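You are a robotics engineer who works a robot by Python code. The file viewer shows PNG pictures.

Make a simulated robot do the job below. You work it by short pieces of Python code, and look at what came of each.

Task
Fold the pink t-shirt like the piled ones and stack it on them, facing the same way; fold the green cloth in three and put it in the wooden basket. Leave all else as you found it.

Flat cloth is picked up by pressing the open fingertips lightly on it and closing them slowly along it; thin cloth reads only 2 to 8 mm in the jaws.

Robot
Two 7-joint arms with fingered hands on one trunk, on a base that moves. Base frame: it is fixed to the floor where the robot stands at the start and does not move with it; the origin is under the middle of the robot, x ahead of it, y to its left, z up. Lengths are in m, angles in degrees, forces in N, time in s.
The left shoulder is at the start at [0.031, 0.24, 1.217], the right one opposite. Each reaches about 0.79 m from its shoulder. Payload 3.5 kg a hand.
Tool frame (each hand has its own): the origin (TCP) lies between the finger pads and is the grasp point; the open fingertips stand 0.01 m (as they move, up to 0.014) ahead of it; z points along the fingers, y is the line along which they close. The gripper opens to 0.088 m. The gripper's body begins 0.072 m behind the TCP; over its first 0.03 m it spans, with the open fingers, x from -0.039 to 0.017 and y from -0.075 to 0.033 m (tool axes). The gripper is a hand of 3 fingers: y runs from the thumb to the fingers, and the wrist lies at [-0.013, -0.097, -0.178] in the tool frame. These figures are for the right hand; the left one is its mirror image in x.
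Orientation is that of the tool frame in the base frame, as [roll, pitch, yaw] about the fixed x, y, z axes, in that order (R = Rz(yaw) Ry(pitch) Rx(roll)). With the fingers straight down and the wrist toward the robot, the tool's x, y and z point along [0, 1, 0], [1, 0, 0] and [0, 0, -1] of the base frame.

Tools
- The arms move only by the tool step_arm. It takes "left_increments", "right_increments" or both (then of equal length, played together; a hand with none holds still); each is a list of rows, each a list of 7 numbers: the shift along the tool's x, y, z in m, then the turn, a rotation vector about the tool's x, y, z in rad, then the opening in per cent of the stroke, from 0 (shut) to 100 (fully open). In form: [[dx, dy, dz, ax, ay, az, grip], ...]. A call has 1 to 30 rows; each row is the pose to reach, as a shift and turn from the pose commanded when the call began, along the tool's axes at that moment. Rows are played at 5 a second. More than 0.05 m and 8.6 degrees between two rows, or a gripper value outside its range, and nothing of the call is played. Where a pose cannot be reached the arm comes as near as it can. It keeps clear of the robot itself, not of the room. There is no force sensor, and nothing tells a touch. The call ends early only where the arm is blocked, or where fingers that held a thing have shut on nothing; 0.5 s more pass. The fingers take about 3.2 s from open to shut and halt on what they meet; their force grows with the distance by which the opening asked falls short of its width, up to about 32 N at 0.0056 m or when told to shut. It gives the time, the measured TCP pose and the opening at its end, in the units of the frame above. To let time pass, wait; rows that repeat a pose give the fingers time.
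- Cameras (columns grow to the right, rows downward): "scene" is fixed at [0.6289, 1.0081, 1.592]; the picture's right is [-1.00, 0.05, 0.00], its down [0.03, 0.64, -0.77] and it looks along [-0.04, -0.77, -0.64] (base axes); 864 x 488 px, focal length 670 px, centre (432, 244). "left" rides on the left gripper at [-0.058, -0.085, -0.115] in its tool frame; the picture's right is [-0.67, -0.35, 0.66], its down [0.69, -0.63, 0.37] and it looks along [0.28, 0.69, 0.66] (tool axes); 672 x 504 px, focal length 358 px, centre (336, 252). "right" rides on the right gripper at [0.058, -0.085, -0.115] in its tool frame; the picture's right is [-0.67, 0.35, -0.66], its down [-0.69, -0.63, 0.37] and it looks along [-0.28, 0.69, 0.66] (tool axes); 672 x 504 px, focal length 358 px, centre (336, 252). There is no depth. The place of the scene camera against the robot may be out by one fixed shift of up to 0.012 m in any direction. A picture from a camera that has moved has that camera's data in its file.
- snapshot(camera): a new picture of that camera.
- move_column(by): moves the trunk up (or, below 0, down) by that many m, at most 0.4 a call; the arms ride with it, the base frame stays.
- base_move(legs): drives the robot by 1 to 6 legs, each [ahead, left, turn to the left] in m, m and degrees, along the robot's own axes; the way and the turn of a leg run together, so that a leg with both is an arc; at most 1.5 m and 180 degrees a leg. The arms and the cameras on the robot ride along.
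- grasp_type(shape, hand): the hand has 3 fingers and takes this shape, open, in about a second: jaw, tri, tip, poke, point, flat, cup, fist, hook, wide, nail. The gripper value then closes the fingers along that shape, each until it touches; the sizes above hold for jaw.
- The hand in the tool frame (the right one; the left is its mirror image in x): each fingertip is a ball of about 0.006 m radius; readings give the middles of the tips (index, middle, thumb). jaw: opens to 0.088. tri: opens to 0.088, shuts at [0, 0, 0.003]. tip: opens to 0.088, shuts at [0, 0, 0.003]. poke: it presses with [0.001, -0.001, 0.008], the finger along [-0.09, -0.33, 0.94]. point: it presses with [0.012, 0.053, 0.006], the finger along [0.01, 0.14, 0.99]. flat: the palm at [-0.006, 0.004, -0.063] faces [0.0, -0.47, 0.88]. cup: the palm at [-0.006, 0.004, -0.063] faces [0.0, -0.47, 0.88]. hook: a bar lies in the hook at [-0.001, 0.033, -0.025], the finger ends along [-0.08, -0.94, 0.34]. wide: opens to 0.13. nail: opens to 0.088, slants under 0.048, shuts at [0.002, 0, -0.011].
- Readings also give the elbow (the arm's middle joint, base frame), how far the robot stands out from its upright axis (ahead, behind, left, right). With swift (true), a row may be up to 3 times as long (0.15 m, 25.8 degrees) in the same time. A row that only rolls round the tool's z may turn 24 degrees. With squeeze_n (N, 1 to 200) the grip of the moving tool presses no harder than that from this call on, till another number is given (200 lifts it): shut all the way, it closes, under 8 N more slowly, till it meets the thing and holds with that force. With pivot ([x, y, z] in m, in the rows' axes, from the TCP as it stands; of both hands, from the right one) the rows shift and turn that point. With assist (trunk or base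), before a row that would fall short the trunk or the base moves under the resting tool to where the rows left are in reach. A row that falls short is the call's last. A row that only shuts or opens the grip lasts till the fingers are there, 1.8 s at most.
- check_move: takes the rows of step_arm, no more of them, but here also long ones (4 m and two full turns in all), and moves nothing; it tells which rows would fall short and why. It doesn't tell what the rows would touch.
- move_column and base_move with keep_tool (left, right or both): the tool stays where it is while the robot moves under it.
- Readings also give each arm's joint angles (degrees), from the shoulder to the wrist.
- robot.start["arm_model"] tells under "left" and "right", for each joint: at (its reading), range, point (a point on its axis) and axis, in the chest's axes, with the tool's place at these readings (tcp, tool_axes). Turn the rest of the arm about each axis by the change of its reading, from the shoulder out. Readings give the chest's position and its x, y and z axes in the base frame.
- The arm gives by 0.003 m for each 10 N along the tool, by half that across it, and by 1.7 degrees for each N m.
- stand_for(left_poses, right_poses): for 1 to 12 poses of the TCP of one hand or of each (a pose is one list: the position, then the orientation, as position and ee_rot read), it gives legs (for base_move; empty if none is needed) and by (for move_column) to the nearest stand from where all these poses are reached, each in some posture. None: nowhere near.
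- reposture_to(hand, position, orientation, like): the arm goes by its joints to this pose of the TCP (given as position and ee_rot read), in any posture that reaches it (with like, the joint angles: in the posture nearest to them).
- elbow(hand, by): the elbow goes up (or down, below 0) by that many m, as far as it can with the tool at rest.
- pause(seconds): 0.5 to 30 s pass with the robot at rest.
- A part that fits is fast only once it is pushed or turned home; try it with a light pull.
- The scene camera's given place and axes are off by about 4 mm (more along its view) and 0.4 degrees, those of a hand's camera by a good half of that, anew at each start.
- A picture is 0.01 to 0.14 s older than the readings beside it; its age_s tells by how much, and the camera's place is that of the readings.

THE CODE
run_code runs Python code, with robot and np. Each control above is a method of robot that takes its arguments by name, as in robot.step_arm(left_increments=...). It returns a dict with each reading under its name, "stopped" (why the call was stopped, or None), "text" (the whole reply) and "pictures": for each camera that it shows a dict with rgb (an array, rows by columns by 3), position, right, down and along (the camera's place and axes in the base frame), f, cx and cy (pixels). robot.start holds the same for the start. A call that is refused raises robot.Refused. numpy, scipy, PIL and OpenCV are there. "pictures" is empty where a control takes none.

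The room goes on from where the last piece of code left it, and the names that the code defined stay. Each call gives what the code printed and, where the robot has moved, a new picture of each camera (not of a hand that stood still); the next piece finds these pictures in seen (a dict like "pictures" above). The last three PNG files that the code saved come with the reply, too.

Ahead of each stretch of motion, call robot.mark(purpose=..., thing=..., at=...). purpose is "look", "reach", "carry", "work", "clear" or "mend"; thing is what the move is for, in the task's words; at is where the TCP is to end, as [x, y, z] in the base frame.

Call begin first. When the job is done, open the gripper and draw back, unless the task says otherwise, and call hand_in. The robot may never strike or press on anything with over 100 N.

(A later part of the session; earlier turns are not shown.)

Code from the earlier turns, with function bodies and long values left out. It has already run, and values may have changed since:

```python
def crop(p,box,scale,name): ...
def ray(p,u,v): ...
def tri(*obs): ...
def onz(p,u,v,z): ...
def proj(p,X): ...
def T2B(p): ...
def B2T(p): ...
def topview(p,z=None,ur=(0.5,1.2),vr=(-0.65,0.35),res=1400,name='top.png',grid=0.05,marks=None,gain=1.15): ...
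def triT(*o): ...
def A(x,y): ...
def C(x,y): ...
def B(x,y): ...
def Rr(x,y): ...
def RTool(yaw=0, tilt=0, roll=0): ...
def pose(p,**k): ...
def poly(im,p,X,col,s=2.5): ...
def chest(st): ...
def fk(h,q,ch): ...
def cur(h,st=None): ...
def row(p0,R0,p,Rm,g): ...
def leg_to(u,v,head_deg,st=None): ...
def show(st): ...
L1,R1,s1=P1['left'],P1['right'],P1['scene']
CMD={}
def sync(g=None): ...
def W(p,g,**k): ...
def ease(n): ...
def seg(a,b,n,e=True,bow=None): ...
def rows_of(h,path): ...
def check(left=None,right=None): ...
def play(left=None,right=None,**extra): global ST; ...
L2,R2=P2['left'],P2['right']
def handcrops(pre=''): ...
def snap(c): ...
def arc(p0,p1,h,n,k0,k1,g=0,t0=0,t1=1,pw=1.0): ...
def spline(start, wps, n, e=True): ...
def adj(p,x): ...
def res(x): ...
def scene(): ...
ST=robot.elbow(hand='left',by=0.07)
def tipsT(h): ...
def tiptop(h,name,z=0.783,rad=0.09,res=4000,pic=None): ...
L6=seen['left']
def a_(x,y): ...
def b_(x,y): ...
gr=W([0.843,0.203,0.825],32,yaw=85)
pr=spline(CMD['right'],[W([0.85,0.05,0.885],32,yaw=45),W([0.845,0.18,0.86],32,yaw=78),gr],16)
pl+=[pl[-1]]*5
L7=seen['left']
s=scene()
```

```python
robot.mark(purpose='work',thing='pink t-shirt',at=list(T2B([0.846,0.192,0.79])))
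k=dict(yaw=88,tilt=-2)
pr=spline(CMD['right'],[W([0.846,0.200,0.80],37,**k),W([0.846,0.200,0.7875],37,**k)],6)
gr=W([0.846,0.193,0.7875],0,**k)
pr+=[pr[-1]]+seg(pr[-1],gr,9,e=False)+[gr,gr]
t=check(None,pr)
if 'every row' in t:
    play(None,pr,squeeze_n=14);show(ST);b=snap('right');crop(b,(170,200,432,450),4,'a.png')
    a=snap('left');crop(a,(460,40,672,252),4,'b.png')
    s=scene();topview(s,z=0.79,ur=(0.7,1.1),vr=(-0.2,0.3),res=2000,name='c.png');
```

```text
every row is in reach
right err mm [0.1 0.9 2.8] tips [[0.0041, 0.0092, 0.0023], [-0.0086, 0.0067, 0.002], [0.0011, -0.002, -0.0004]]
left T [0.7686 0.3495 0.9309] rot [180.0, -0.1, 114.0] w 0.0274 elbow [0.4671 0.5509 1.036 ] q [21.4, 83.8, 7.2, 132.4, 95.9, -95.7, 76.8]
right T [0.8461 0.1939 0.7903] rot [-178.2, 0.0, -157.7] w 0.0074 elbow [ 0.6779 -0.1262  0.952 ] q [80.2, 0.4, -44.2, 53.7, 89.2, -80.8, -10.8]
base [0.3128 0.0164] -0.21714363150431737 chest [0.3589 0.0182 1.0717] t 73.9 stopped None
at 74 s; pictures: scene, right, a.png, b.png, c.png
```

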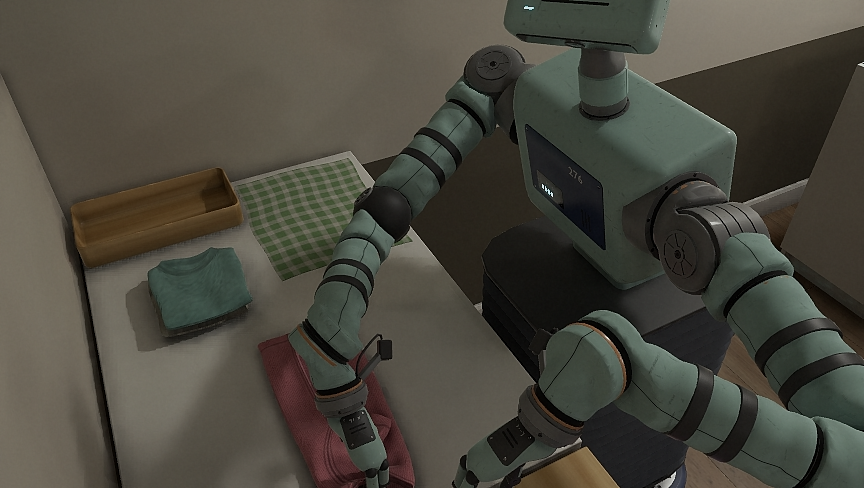

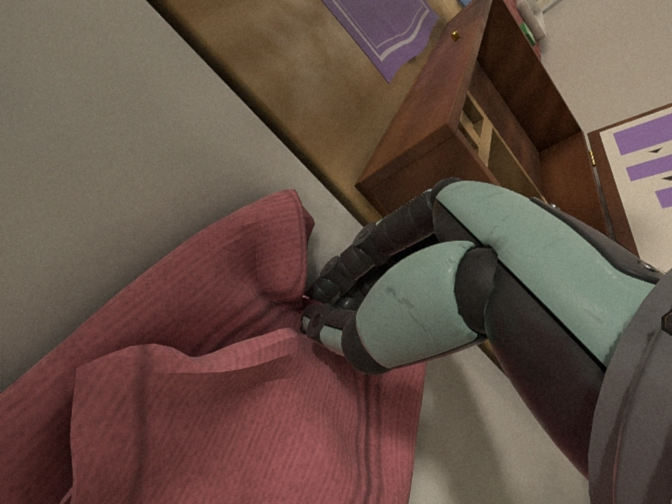

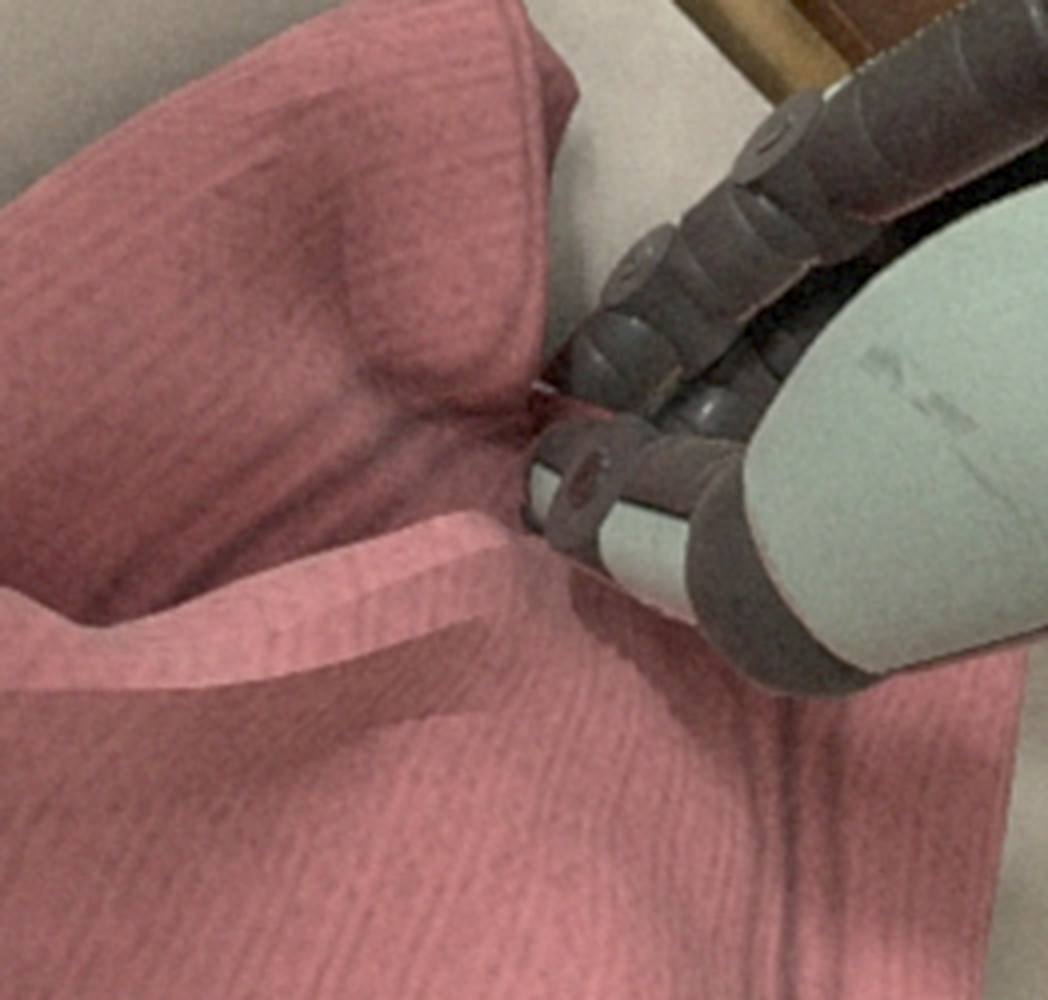

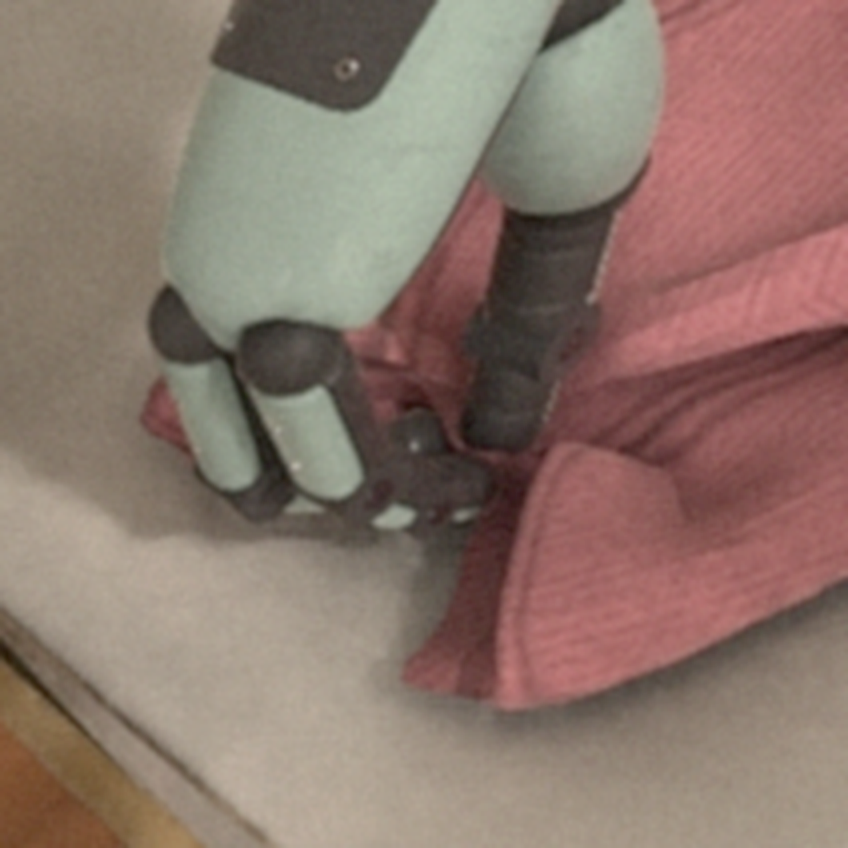

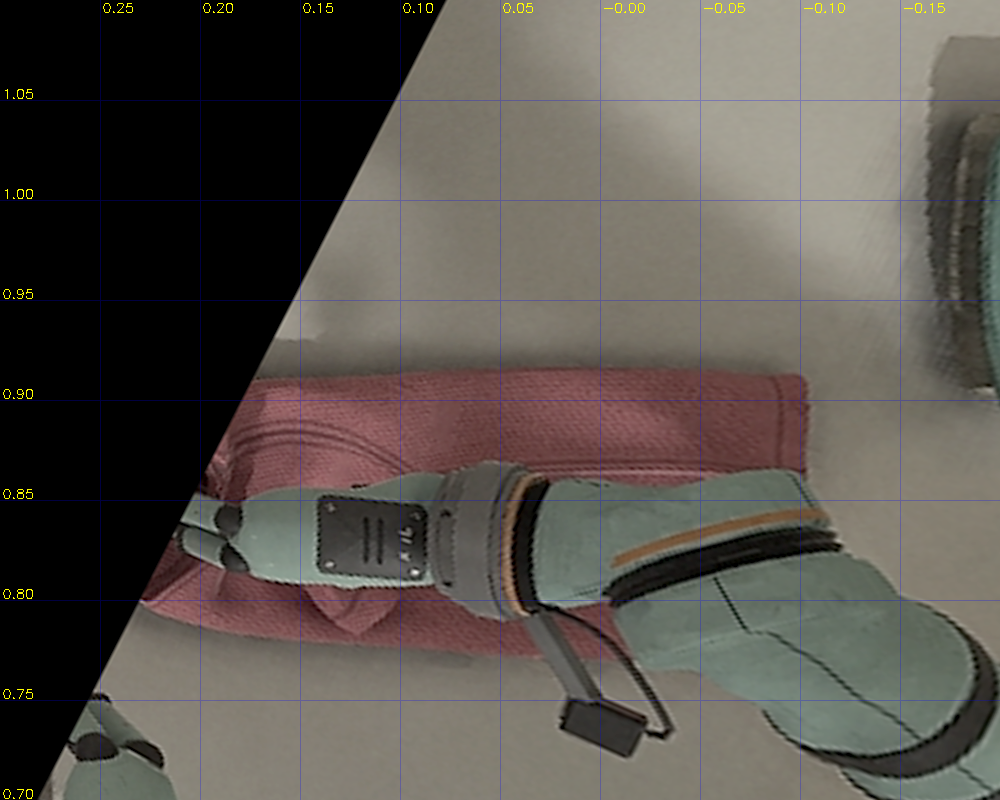

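```python
pr=arc([0.846,0.193,0.789],[0.841,-0.062,0.815],0.108,26,k,dict(yaw=90,tilt=30))
t=check(None,pr)
if 'every row' in t:
    robot.mark(purpose='work',thing='pink t-shirt',at=list(pr[-1][0]))
    play(None,pr[:13]);show(ST)
    s=scene();crop(s,(200,270,500,488),4,'a.png')
    a=snap('left');crop(a,(460,0,672,252),4,'b.png')
```

```text
every row is in reach
right err mm [-0.1 -0.9  0.2] tips [[0.0054, 0.0091, 0.0028], [-0.0093, 0.0059, 0.001], [0.0011, -0.002, -0.0004]]
left T [0.7696 0.3496 0.9304] rot [180.0, -0.1, 114.0] w 0.0274 elbow [0.4667 0.55   1.035 ] q [21.1, 83.7, 7.5, 132.4, 95.9, -95.6, 76.6]
right T [0.8434 0.0646 0.9102] rot [166.3, -0.3, -156.8] w 0.0056 elbow [ 0.6829 -0.271   0.939 ] q [70.3, 25.5, -31.3, 89.2, 108.5, -89.5, -3.9]
base [0.3128 0.0164] -0.21714363150431737 chest [0.36   0.0174 1.0716] t 77.2 stopped None
at 78 s; pictures: scene, right, a.png, b.png
```

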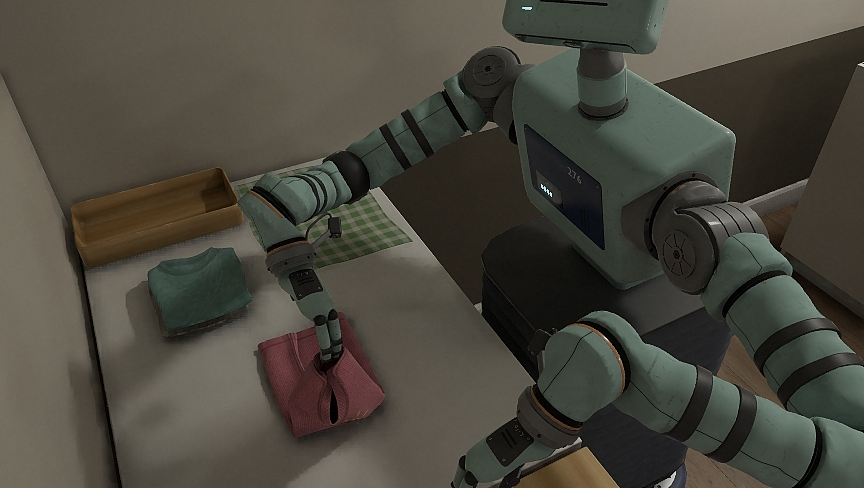

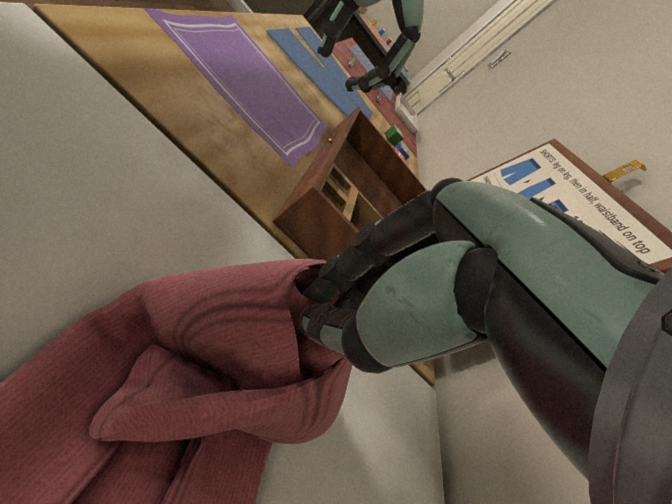

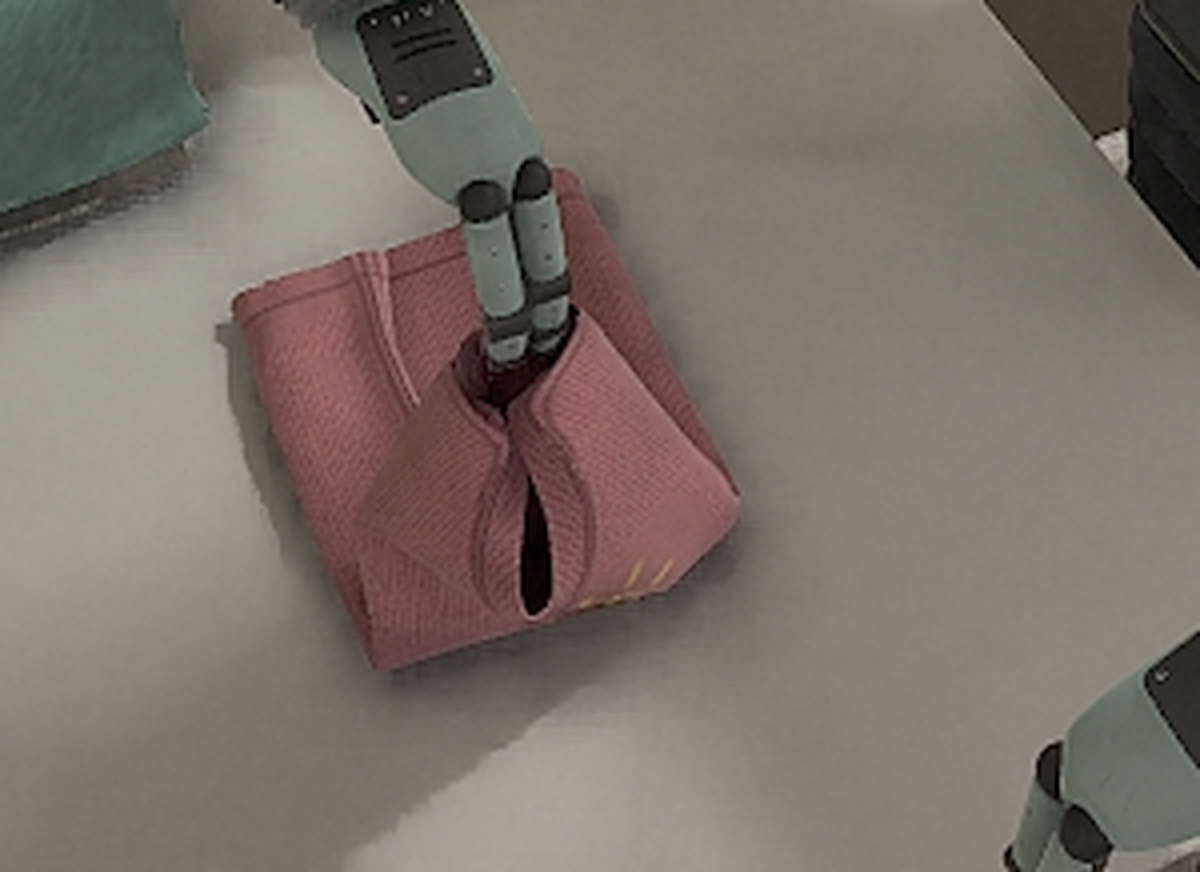

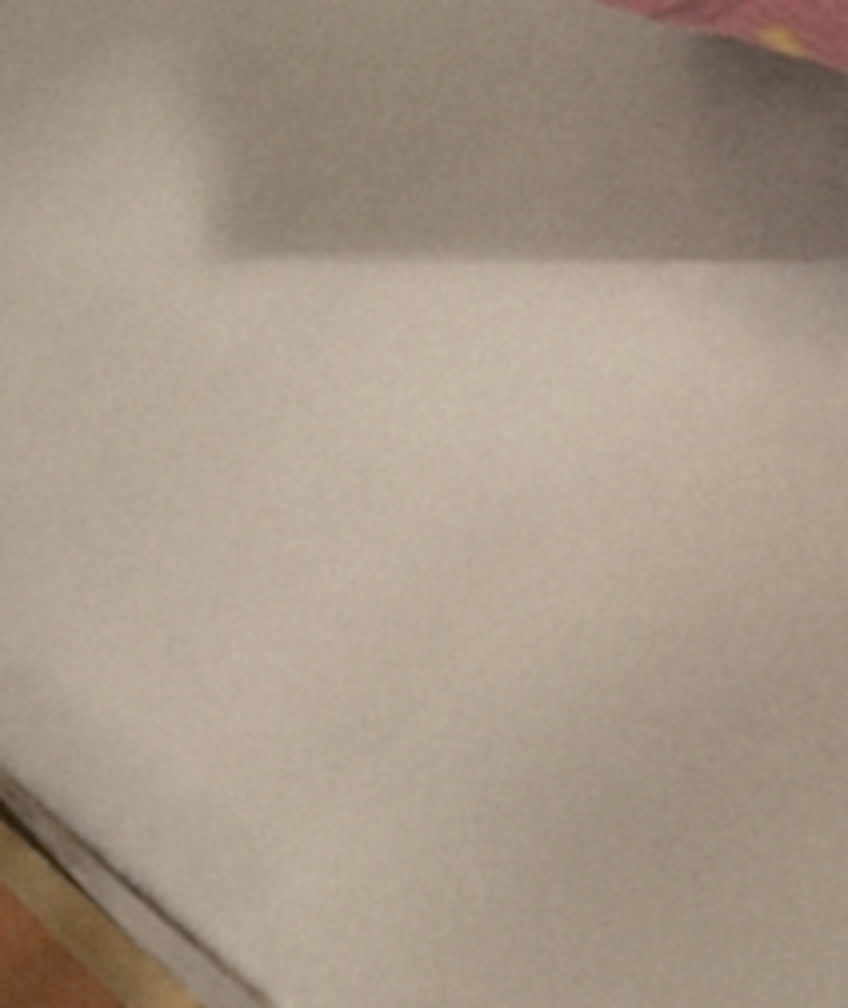

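```python
play(None,pr[13:22]);show(ST)
s=scene();crop(s,(200,270,450,470),5,'a.png');topview(s,z=0.79,ur=(0.7,1.0),vr=(-0.2,0.2),res=2500,name='b.png');
```

```text
right err mm [ 0.2 -0.2  0.1] tips [[0.0054, 0.0091, 0.0028], [-0.0093, 0.0059, 0.001], [0.0011, -0.002, -0.0004]]
left T [0.7697 0.3494 0.9304] rot [180.0, -0.1, 114.0] w 0.0274 elbow [0.4671 0.5509 1.035 ] q [21.2, 83.7, 7.5, 132.3, 95.9, -95.6, 76.5]
right T [ 0.8416 -0.0427  0.8633] rot [154.9, 0.0, -156.2] w 0.0056 elbow [ 0.6187 -0.3408  0.88  ] q [51.3, 33.1, -18.0, 93.1, 120.3, -89.7, -23.5]
base [0.3128 0.0164] -0.21714363150431737 chest [0.3599 0.0172 1.0714] t 80.0 stopped None
at 80 s; pictures: scene, right, a.png, b.png
```

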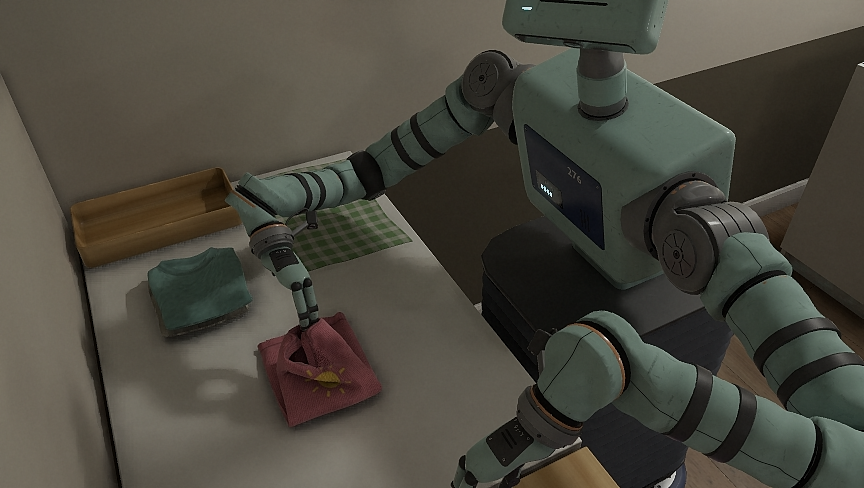

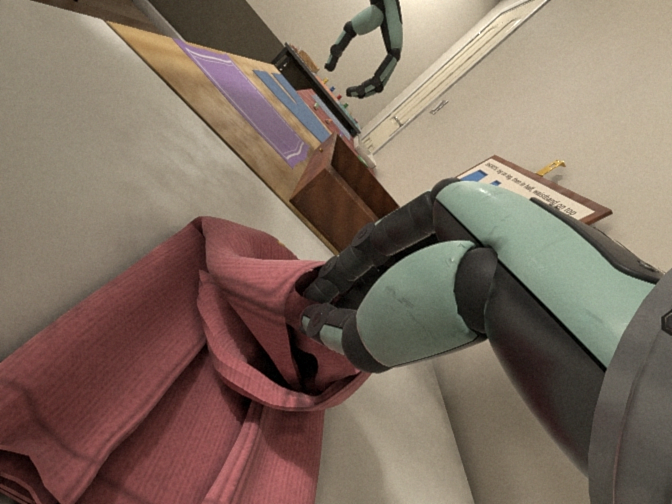

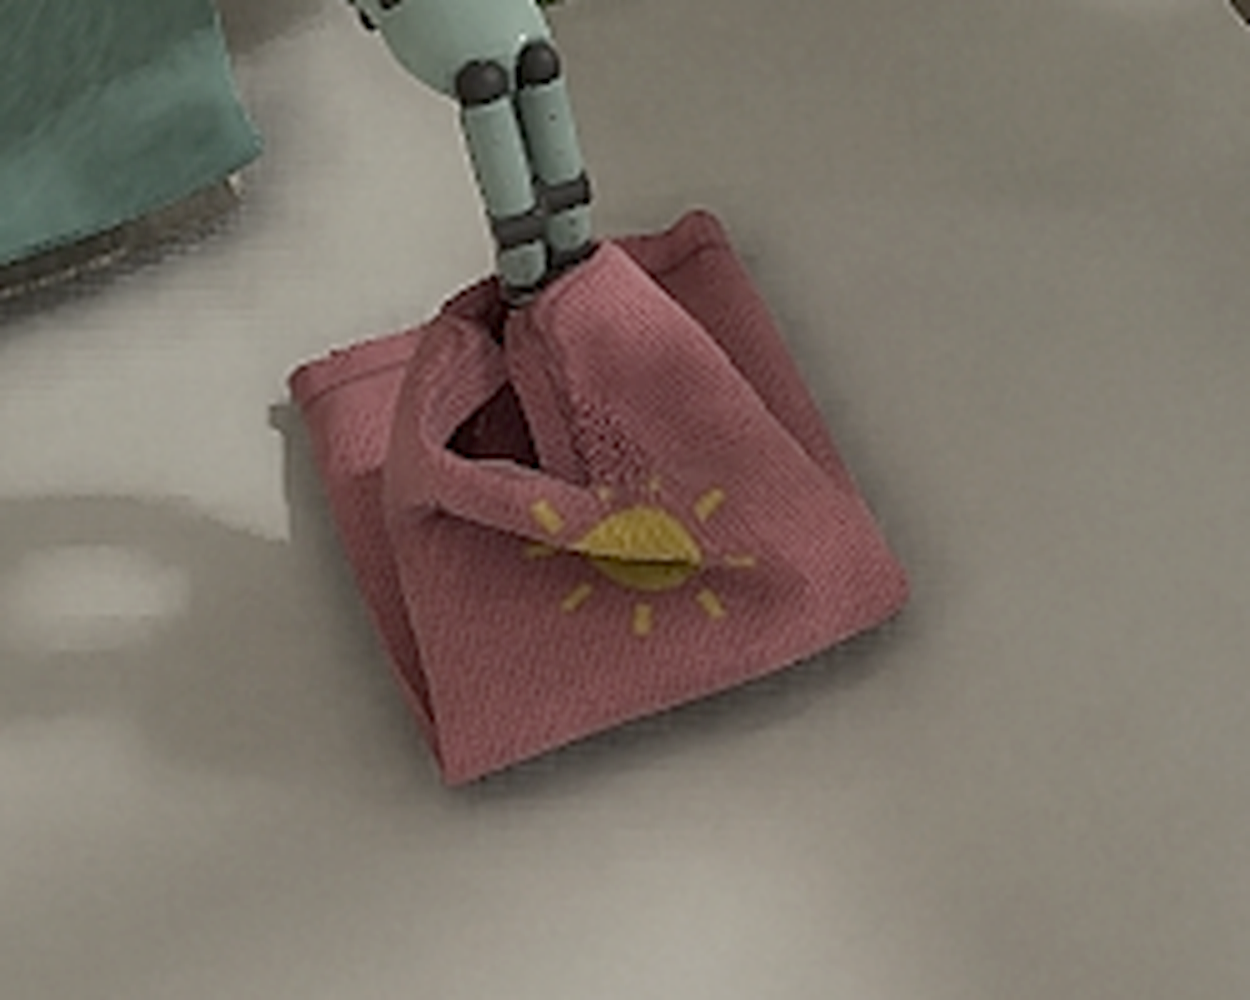

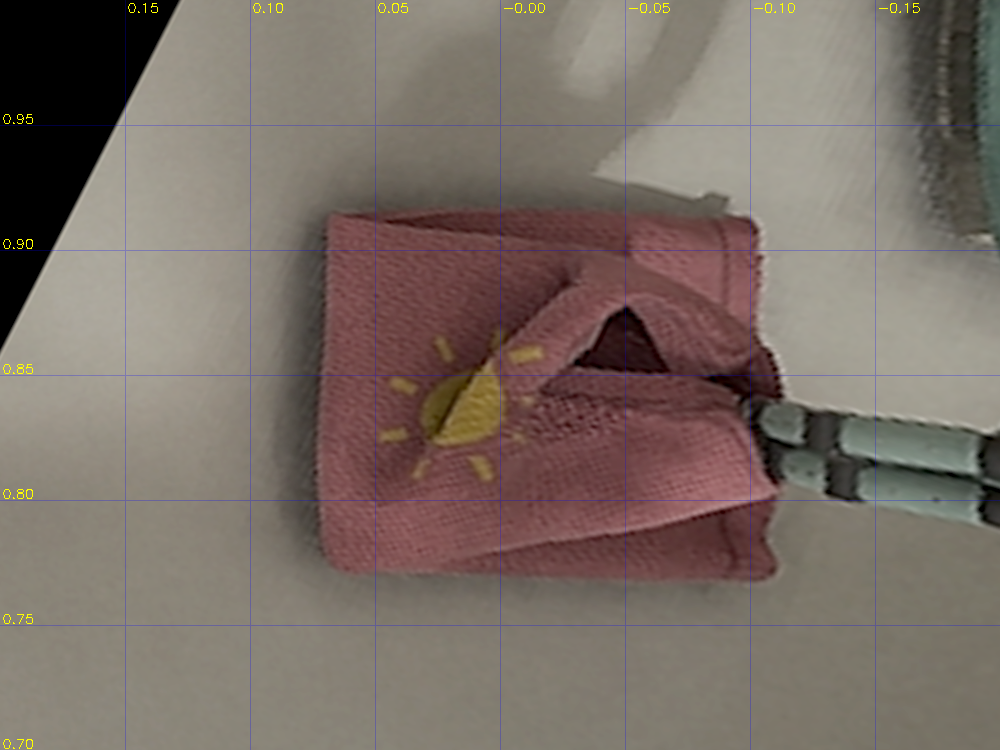

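```python
pr=spline(CMD['right'],[W([0.838,-0.06,0.838],0,yaw=90,tilt=24),W([0.836,-0.07,0.812],0,yaw=90,tilt=22)],7)
play(None,pr);show(ST)
s=scene();crop(s,(220,280,420,450),6,'a.png');topview(s,z=0.80,ur=(0.7,1.0),vr=(-0.2,0.2),res=2500,name='b.png');
```

```text
right err mm [ 0.  -0.8  0.3] tips [[0.0054, 0.0091, 0.0028], [-0.0093, 0.0059, 0.001], [0.0011, -0.002, -0.0004]]
left T [0.7697 0.3492 0.9304] rot [180.0, -0.1, 114.0] w 0.0274 elbow [0.4671 0.5509 1.035 ] q [21.2, 83.7, 7.5, 132.3, 95.9, -95.6, 76.5]
right T [ 0.836  -0.0708  0.8123] rot [158.0, -0.3, -155.8] w 0.0056 elbow [ 0.5985 -0.3514  0.867 ] q [46.5, 34.2, -18.3, 91.1, 119.7, -91.0, -29.4]
base [0.3128 0.0164] -0.21714363150431737 chest [0.3599 0.017  1.0714] t 84.8 stopped None
at 85 s; pictures: scene, right, a.png, b.png
```

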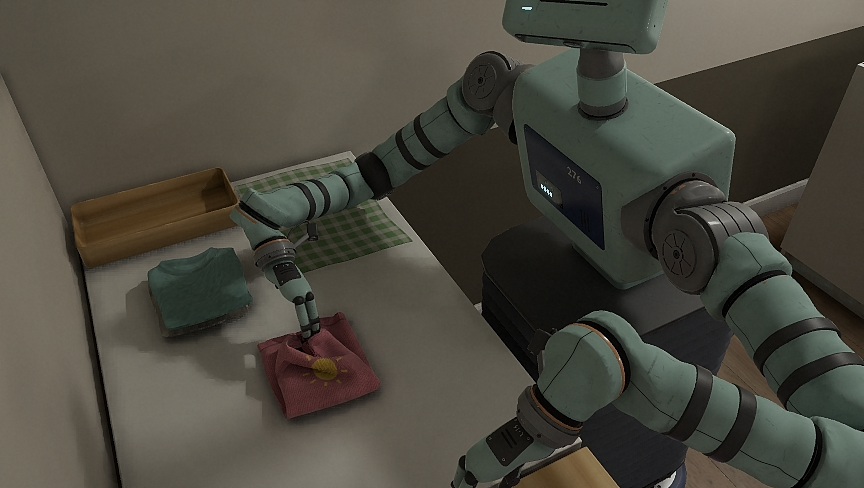

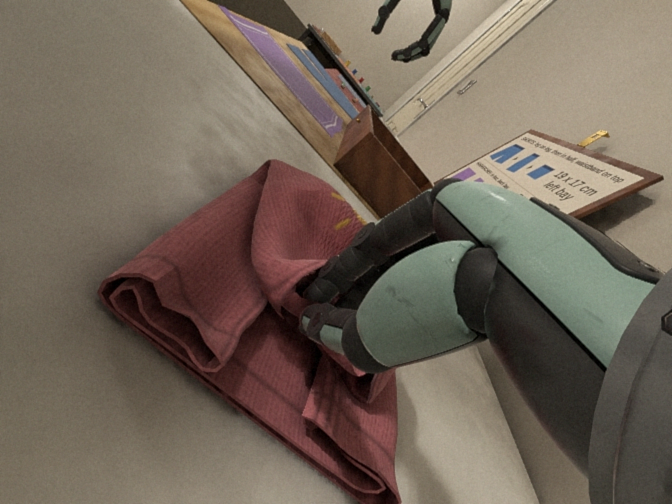

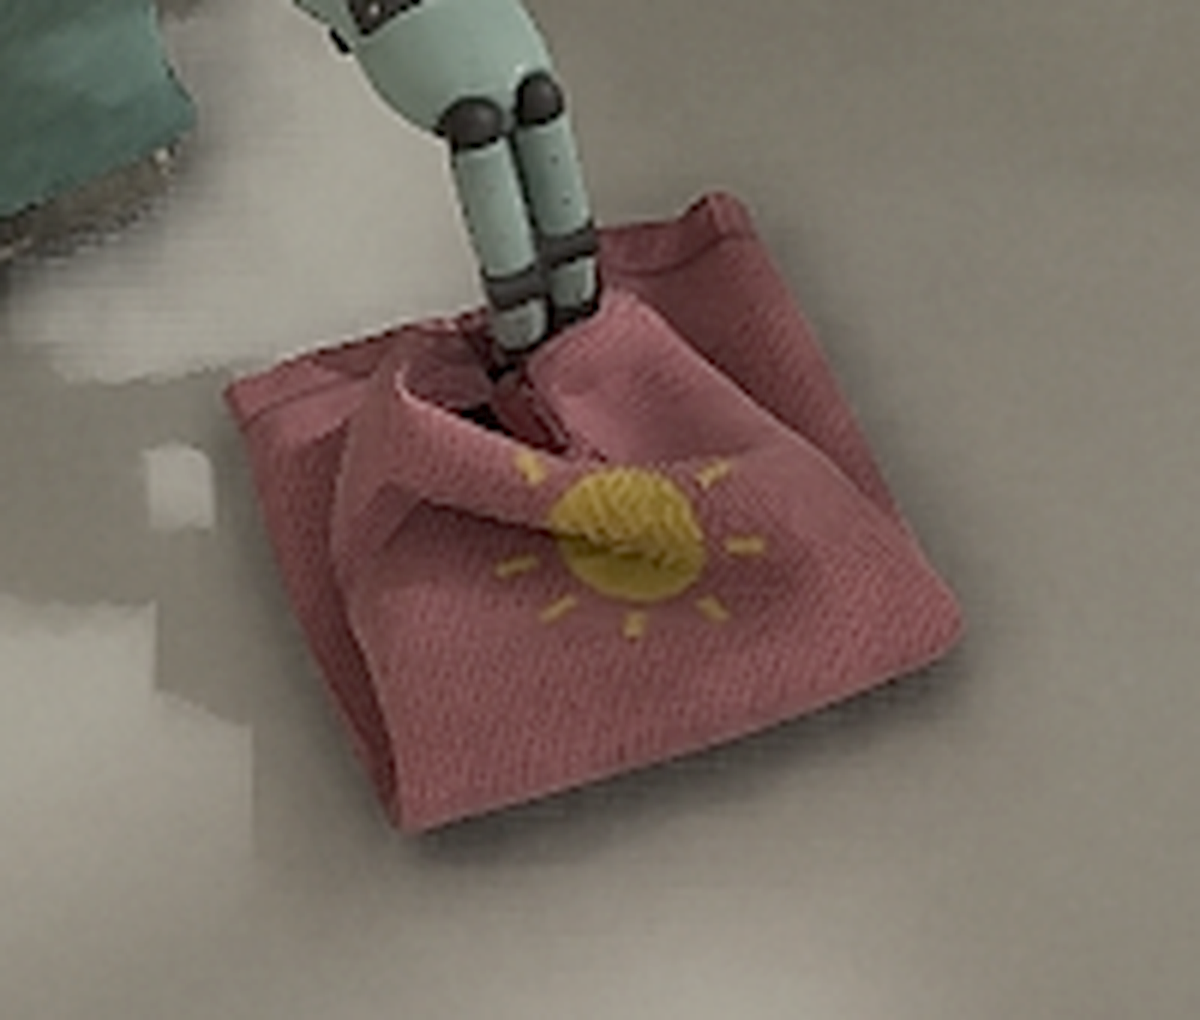

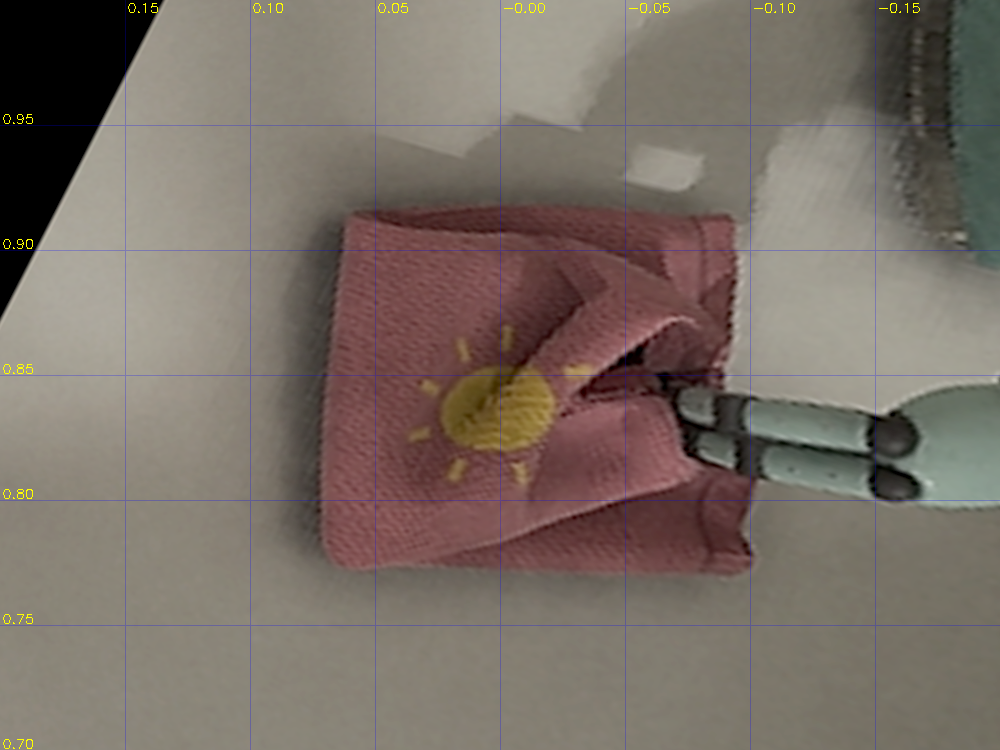

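```python
robot.mark(purpose='clear',thing='pink t-shirt',at=list(T2B([0.80,-0.14,0.88])))
pr=seg(CMD['right'],W([0.835,-0.078,0.815],20,yaw=90,tilt=14),5,e=False)
pr+=spline(pr[-1],[W([0.815,-0.081,0.816],20,yaw=90,tilt=6),W([0.800,-0.094,0.818],20,yaw=90,tilt=2),W([0.798,-0.125,0.83],22,yaw=88),W([0.81,-0.15,0.885],30,yaw=80)],15)
t=check(None,pr)
if 'every row' in t:
    play(None,pr);show(ST)
    s=scene();crop(s,(220,280,420,450),6,'a.png');topview(s,z=0.80,ur=(0.7,1.0),vr=(-0.2,0.2),res=2500,name='b.png');
```

```text
every row is in reach
right err mm [ 0.5 -0.5 -0.5] tips [[0.0054, 0.0192, 0.0039], [-0.0081, 0.0193, 0.0022], [-0.0003, -0.0183, 0.0019]]
left T [0.7696 0.349  0.9305] rot [180.0, -0.1, 114.0] w 0.0274 elbow [0.4671 0.5509 1.035 ] q [21.2, 83.7, 7.4, 132.3, 95.9, -95.6, 76.5]
right T [ 0.8105 -0.1505  0.8845] rot [180.0, 0.0, -165.8] w 0.0263 elbow [ 0.6052 -0.4268  0.957 ] q [54.5, 55.6, -23.5, 108.2, 120.7, -98.1, 0.7]
base [0.3128 0.0164] -0.21714363150431737 chest [0.3597 0.0167 1.0716] t 90.1 stopped None
at 90 s; pictures: scene, right, a.png, b.png
```

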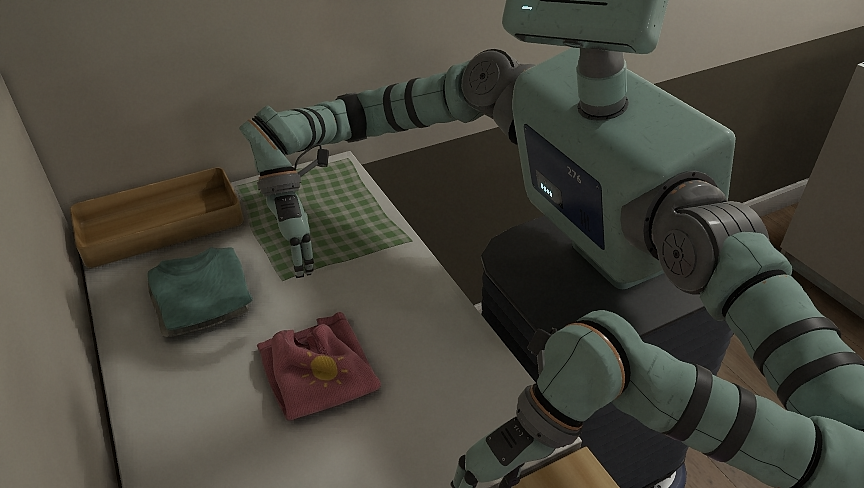

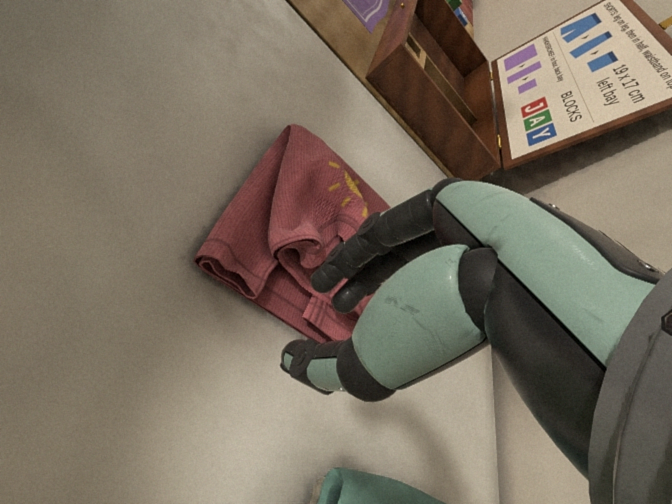

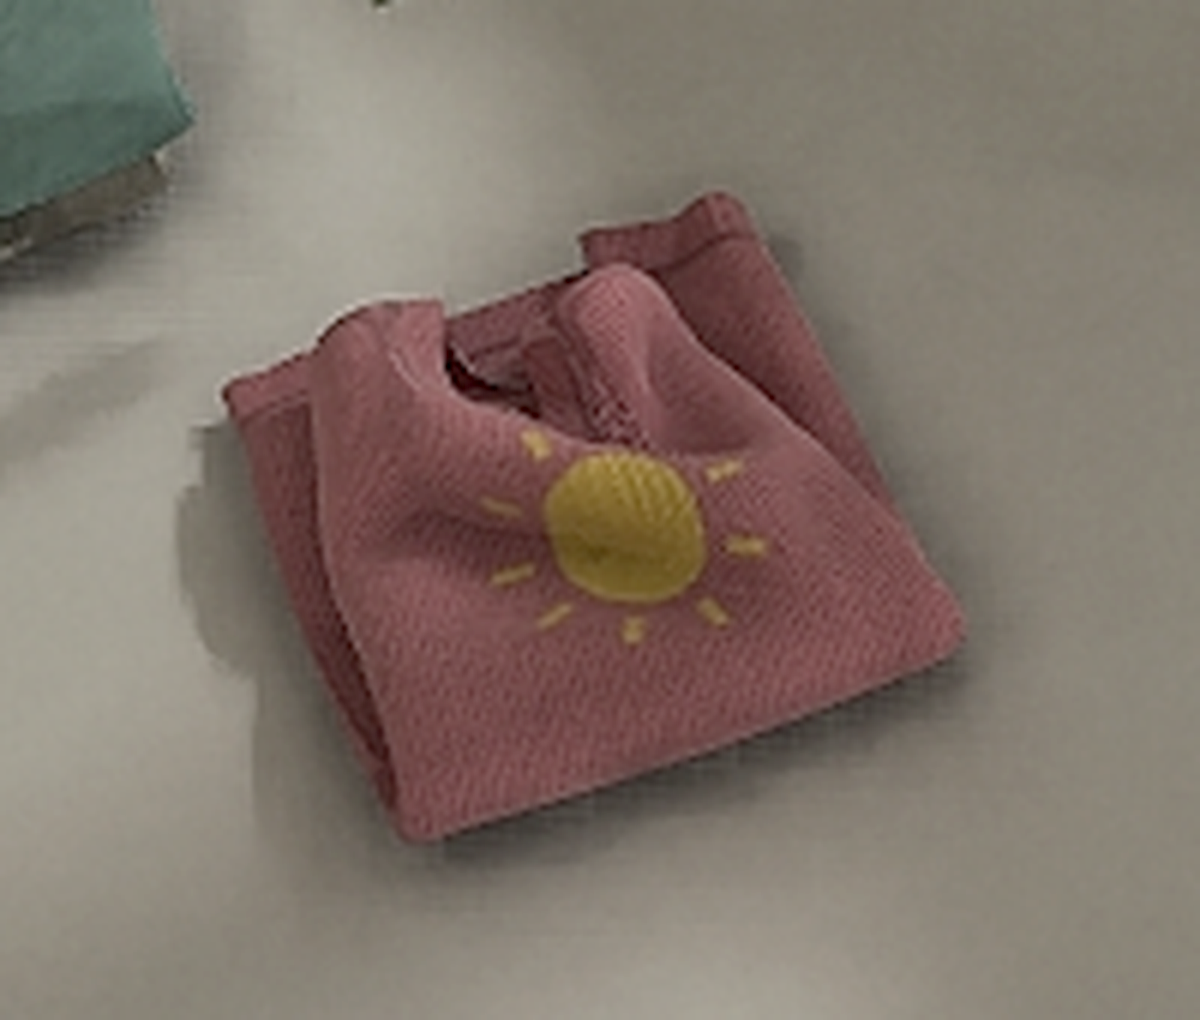

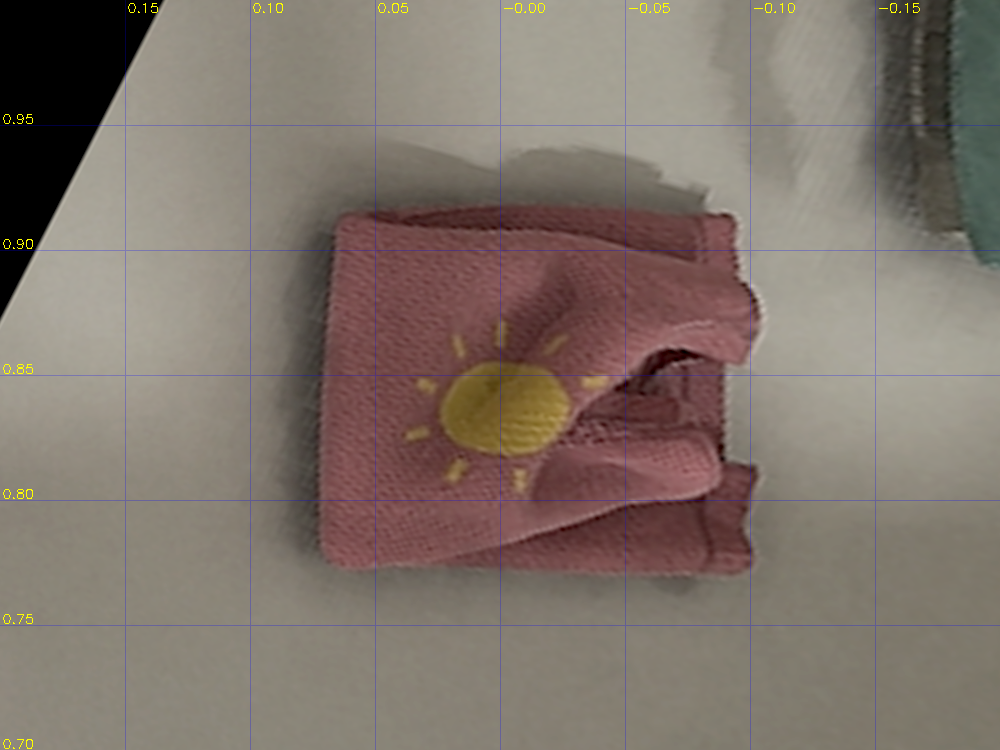

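```python
s8=scene();R8=seen['right']
crop(R8,(180,110,400,350),5,'a.png');crop(s8,(250,305,370,400),10,'b.png')
```

```text
at 90 s; pictures: a.png, b.png
```

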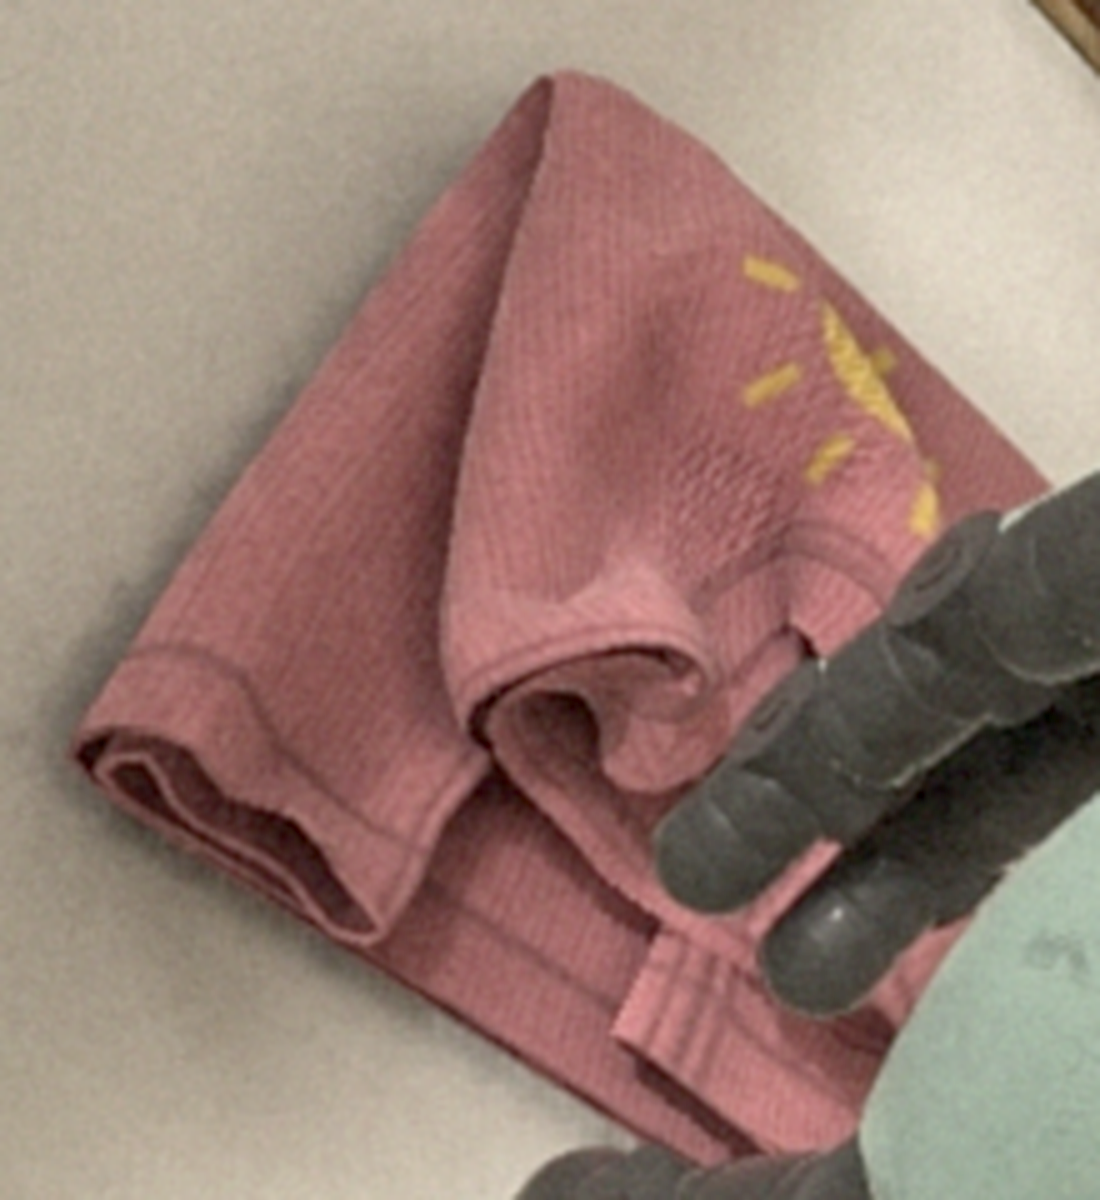

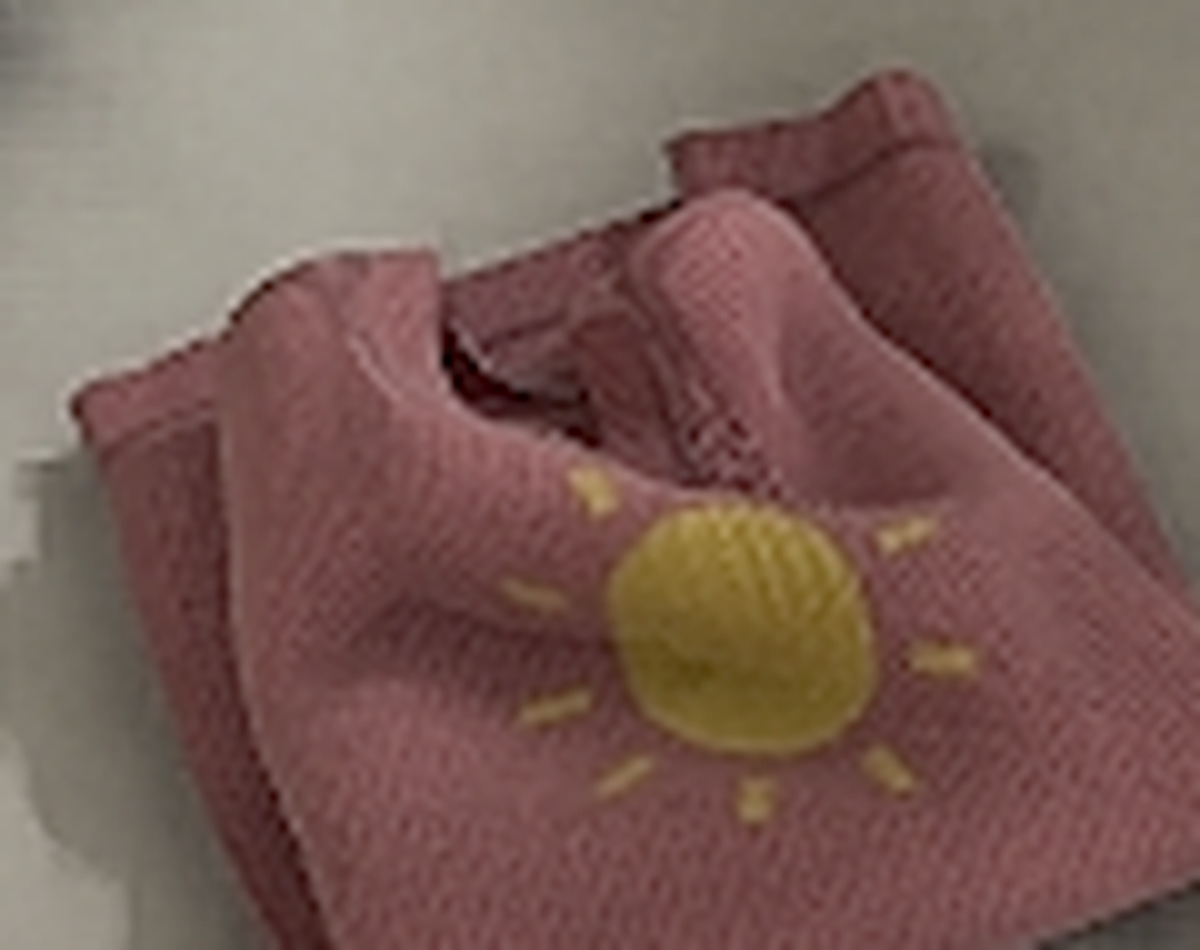

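```python
def a_(x,y): return (R8,180+x/5,110+y/5)
def b_(x,y): return (s8,250+x/10,305+y/10)
print('near roll top',triT(a_(620,630),b_(730,190)))
print('near roll inner',triT(a_(705,690),b_(625,260)))
print('ray near',triT(a_(772,385),b_(905,535)))
print('ray near2',triT(a_(770,273),b_(945,658)))
print('ray far',triT(a_(925,510),b_(592,490)))
print('hem flap corner',triT(a_(372,935),b_(668,148)))
print('hem corner',triT(a_(75,755),b_(925,80)))
for z in (0.81,0.82,0.83,0.84):
    print(z,'far tip',B2T(onz(*b_(437,255),z)),'far sh',B2T(onz(*b_(235,320),z)),'gap',B2T(onz(*b_(530,350),z)),'front collar',B2T(onz(*b_(560,440),z)))
```

```text
near roll top (array([ 0.8141, -0.0647,  0.8249]), array([0.0009, 0.0009]))
near roll inner (array([ 0.8322, -0.061 ,  0.8216]), array([0.0002, 0.0002]))
ray near (array([0.8195, 0.0064, 0.8199]), array([0.0071, 0.0071]))
ray near2 (array([0.8175, 0.0312, 0.8178]), array([0.0021, 0.0021]))
ray far (array([ 0.8539, -0.0095,  0.8325]), array([0.0003, 0.0003]))
hem flap corner (array([ 0.8119, -0.1075,  0.7934]), array([0.0001, 0.0001]))
hem corner (array([ 0.7679, -0.1064,  0.7896]), array([0.0003, 0.0003]))
0.81 far tip [ 0.8556 -0.0862  0.81  ] far sh [ 0.8878 -0.0874  0.81  ] gap [ 0.849  -0.0605  0.81  ] front collar [ 0.8508 -0.0409  0.81  ]
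0.82 far tip [ 0.8573 -0.0766  0.82  ] far sh [ 0.889  -0.0778  0.82  ] gap [ 0.8507 -0.0513  0.82  ] front collar [ 0.8525 -0.0319  0.82  ]
0.83 far tip [ 0.8589 -0.0671  0.83  ] far sh [ 0.8903 -0.0683  0.83  ] gap [ 0.8525 -0.0421  0.83  ] front collar [ 0.8542 -0.023   0.83  ]
0.84 far tip [ 0.8606 -0.0576  0.84  ] far sh [ 0.8915 -0.0587  0.84  ] gap [ 0.8542 -0.0329  0.84  ] front collar [ 0.8559 -0.014   0.84  ]
at 90 s; pictures: none, as the robot has not moved
```

```python
robot.mark(purpose='mend',thing='pink t-shirt',at=list(T2B([0.843,-0.068,0.812])))
pr=spline(CMD['right'],[W([0.835,-0.125,0.86],14,yaw=30,tilt=10),W([0.845,-0.10,0.825],4,yaw=0,tilt=18),W([0.845,-0.064,0.815],4,yaw=0,tilt=18)],16)
t=check(None,pr)
if 'every row' in t:
    play(None,pr);show(ST)
    s=scene();crop(s,(220,280,420,450),6,'a.png');b=snap('right');crop(b,(130,160,432,450),3.5,'b.png')
```

```text
every row is in reach
STOPPED t: 94.2
left_position: [0.5583, 0.6344, 0.9306]
left_ee_rot: [180.0, -0.1, 114.0]
left_gripper_width: 0.0274
left_shape: jaw
left_fingertips: [[-0.0049, 0.0198, 0.0027], [0.0095, 0.0203, 0.0027], [0.0, -0.0206, 0.0018]]
left_joint angles: [21.3, 83.6, 7.2, 132.2, 95.7, -95.5, 76.5]
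left_elbow: [0.2, 0.693, 1.035]
right_position: [0.8141, 0.2506, 0.8292]
right_ee_rot: [162.8, 0.5, 117.4]
right_gripper_width: 0.0056
right_shape: jaw
right_fingertips: [[0.0062, 0.0052, 0.0027], [-0.0105, 0.0048, 0.0012], [0.0001, 0.0, -0.0008]]
right_joint angles: [42.6, 36.0, -34.8, 125.8, 39.4, -106.6, 86.7]
right_elbow: [0.674, -0.091, 0.856]
right joints allow a turn about the tool's z of: [70.0, -310.0]
trunk travel left (down, up): [-0.155, 0.3]
robot x, y, heading: [0.2784, 0.1434, 24.0]
stands out: [0.56, 0.25, 0.61, 0.45]
chest position: [0.3203, 0.163, 1.0724]
chest axes: [[0.8863, 0.3975, -0.2375], [-0.4094, 0.9123, -0.0009], [0.2163, 0.0981, 0.9714]]
stopped in row 15 (right hand): the arm was blocked; the commanded pose is now the measured one
left T [0.7694 0.3496 0.9306] rot [180.0, -0.1, 114.0] w 0.0274 elbow [0.4667 0.55   1.035 ] q [21.3, 83.6, 7.2, 132.2, 95.7, -95.5, 76.5]
right T [ 0.8453 -0.1054  0.8292] rot [162.8, 0.5, 117.4] w 0.0056 elbow [ 0.5774 -0.3595  0.856 ] q [42.6, 36.0, -34.8, 125.8, 39.4, -106.6, 86.7]
base [0.3127 0.0166] -0.21714363150431737 chest [0.359  0.0173 1.0724] t 94.2 stopped stopped in row 15 (right hand): the arm was blocked; the commanded pose is now the measured one
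at 94 s; pictures: scene, right, a.png, b.png
```

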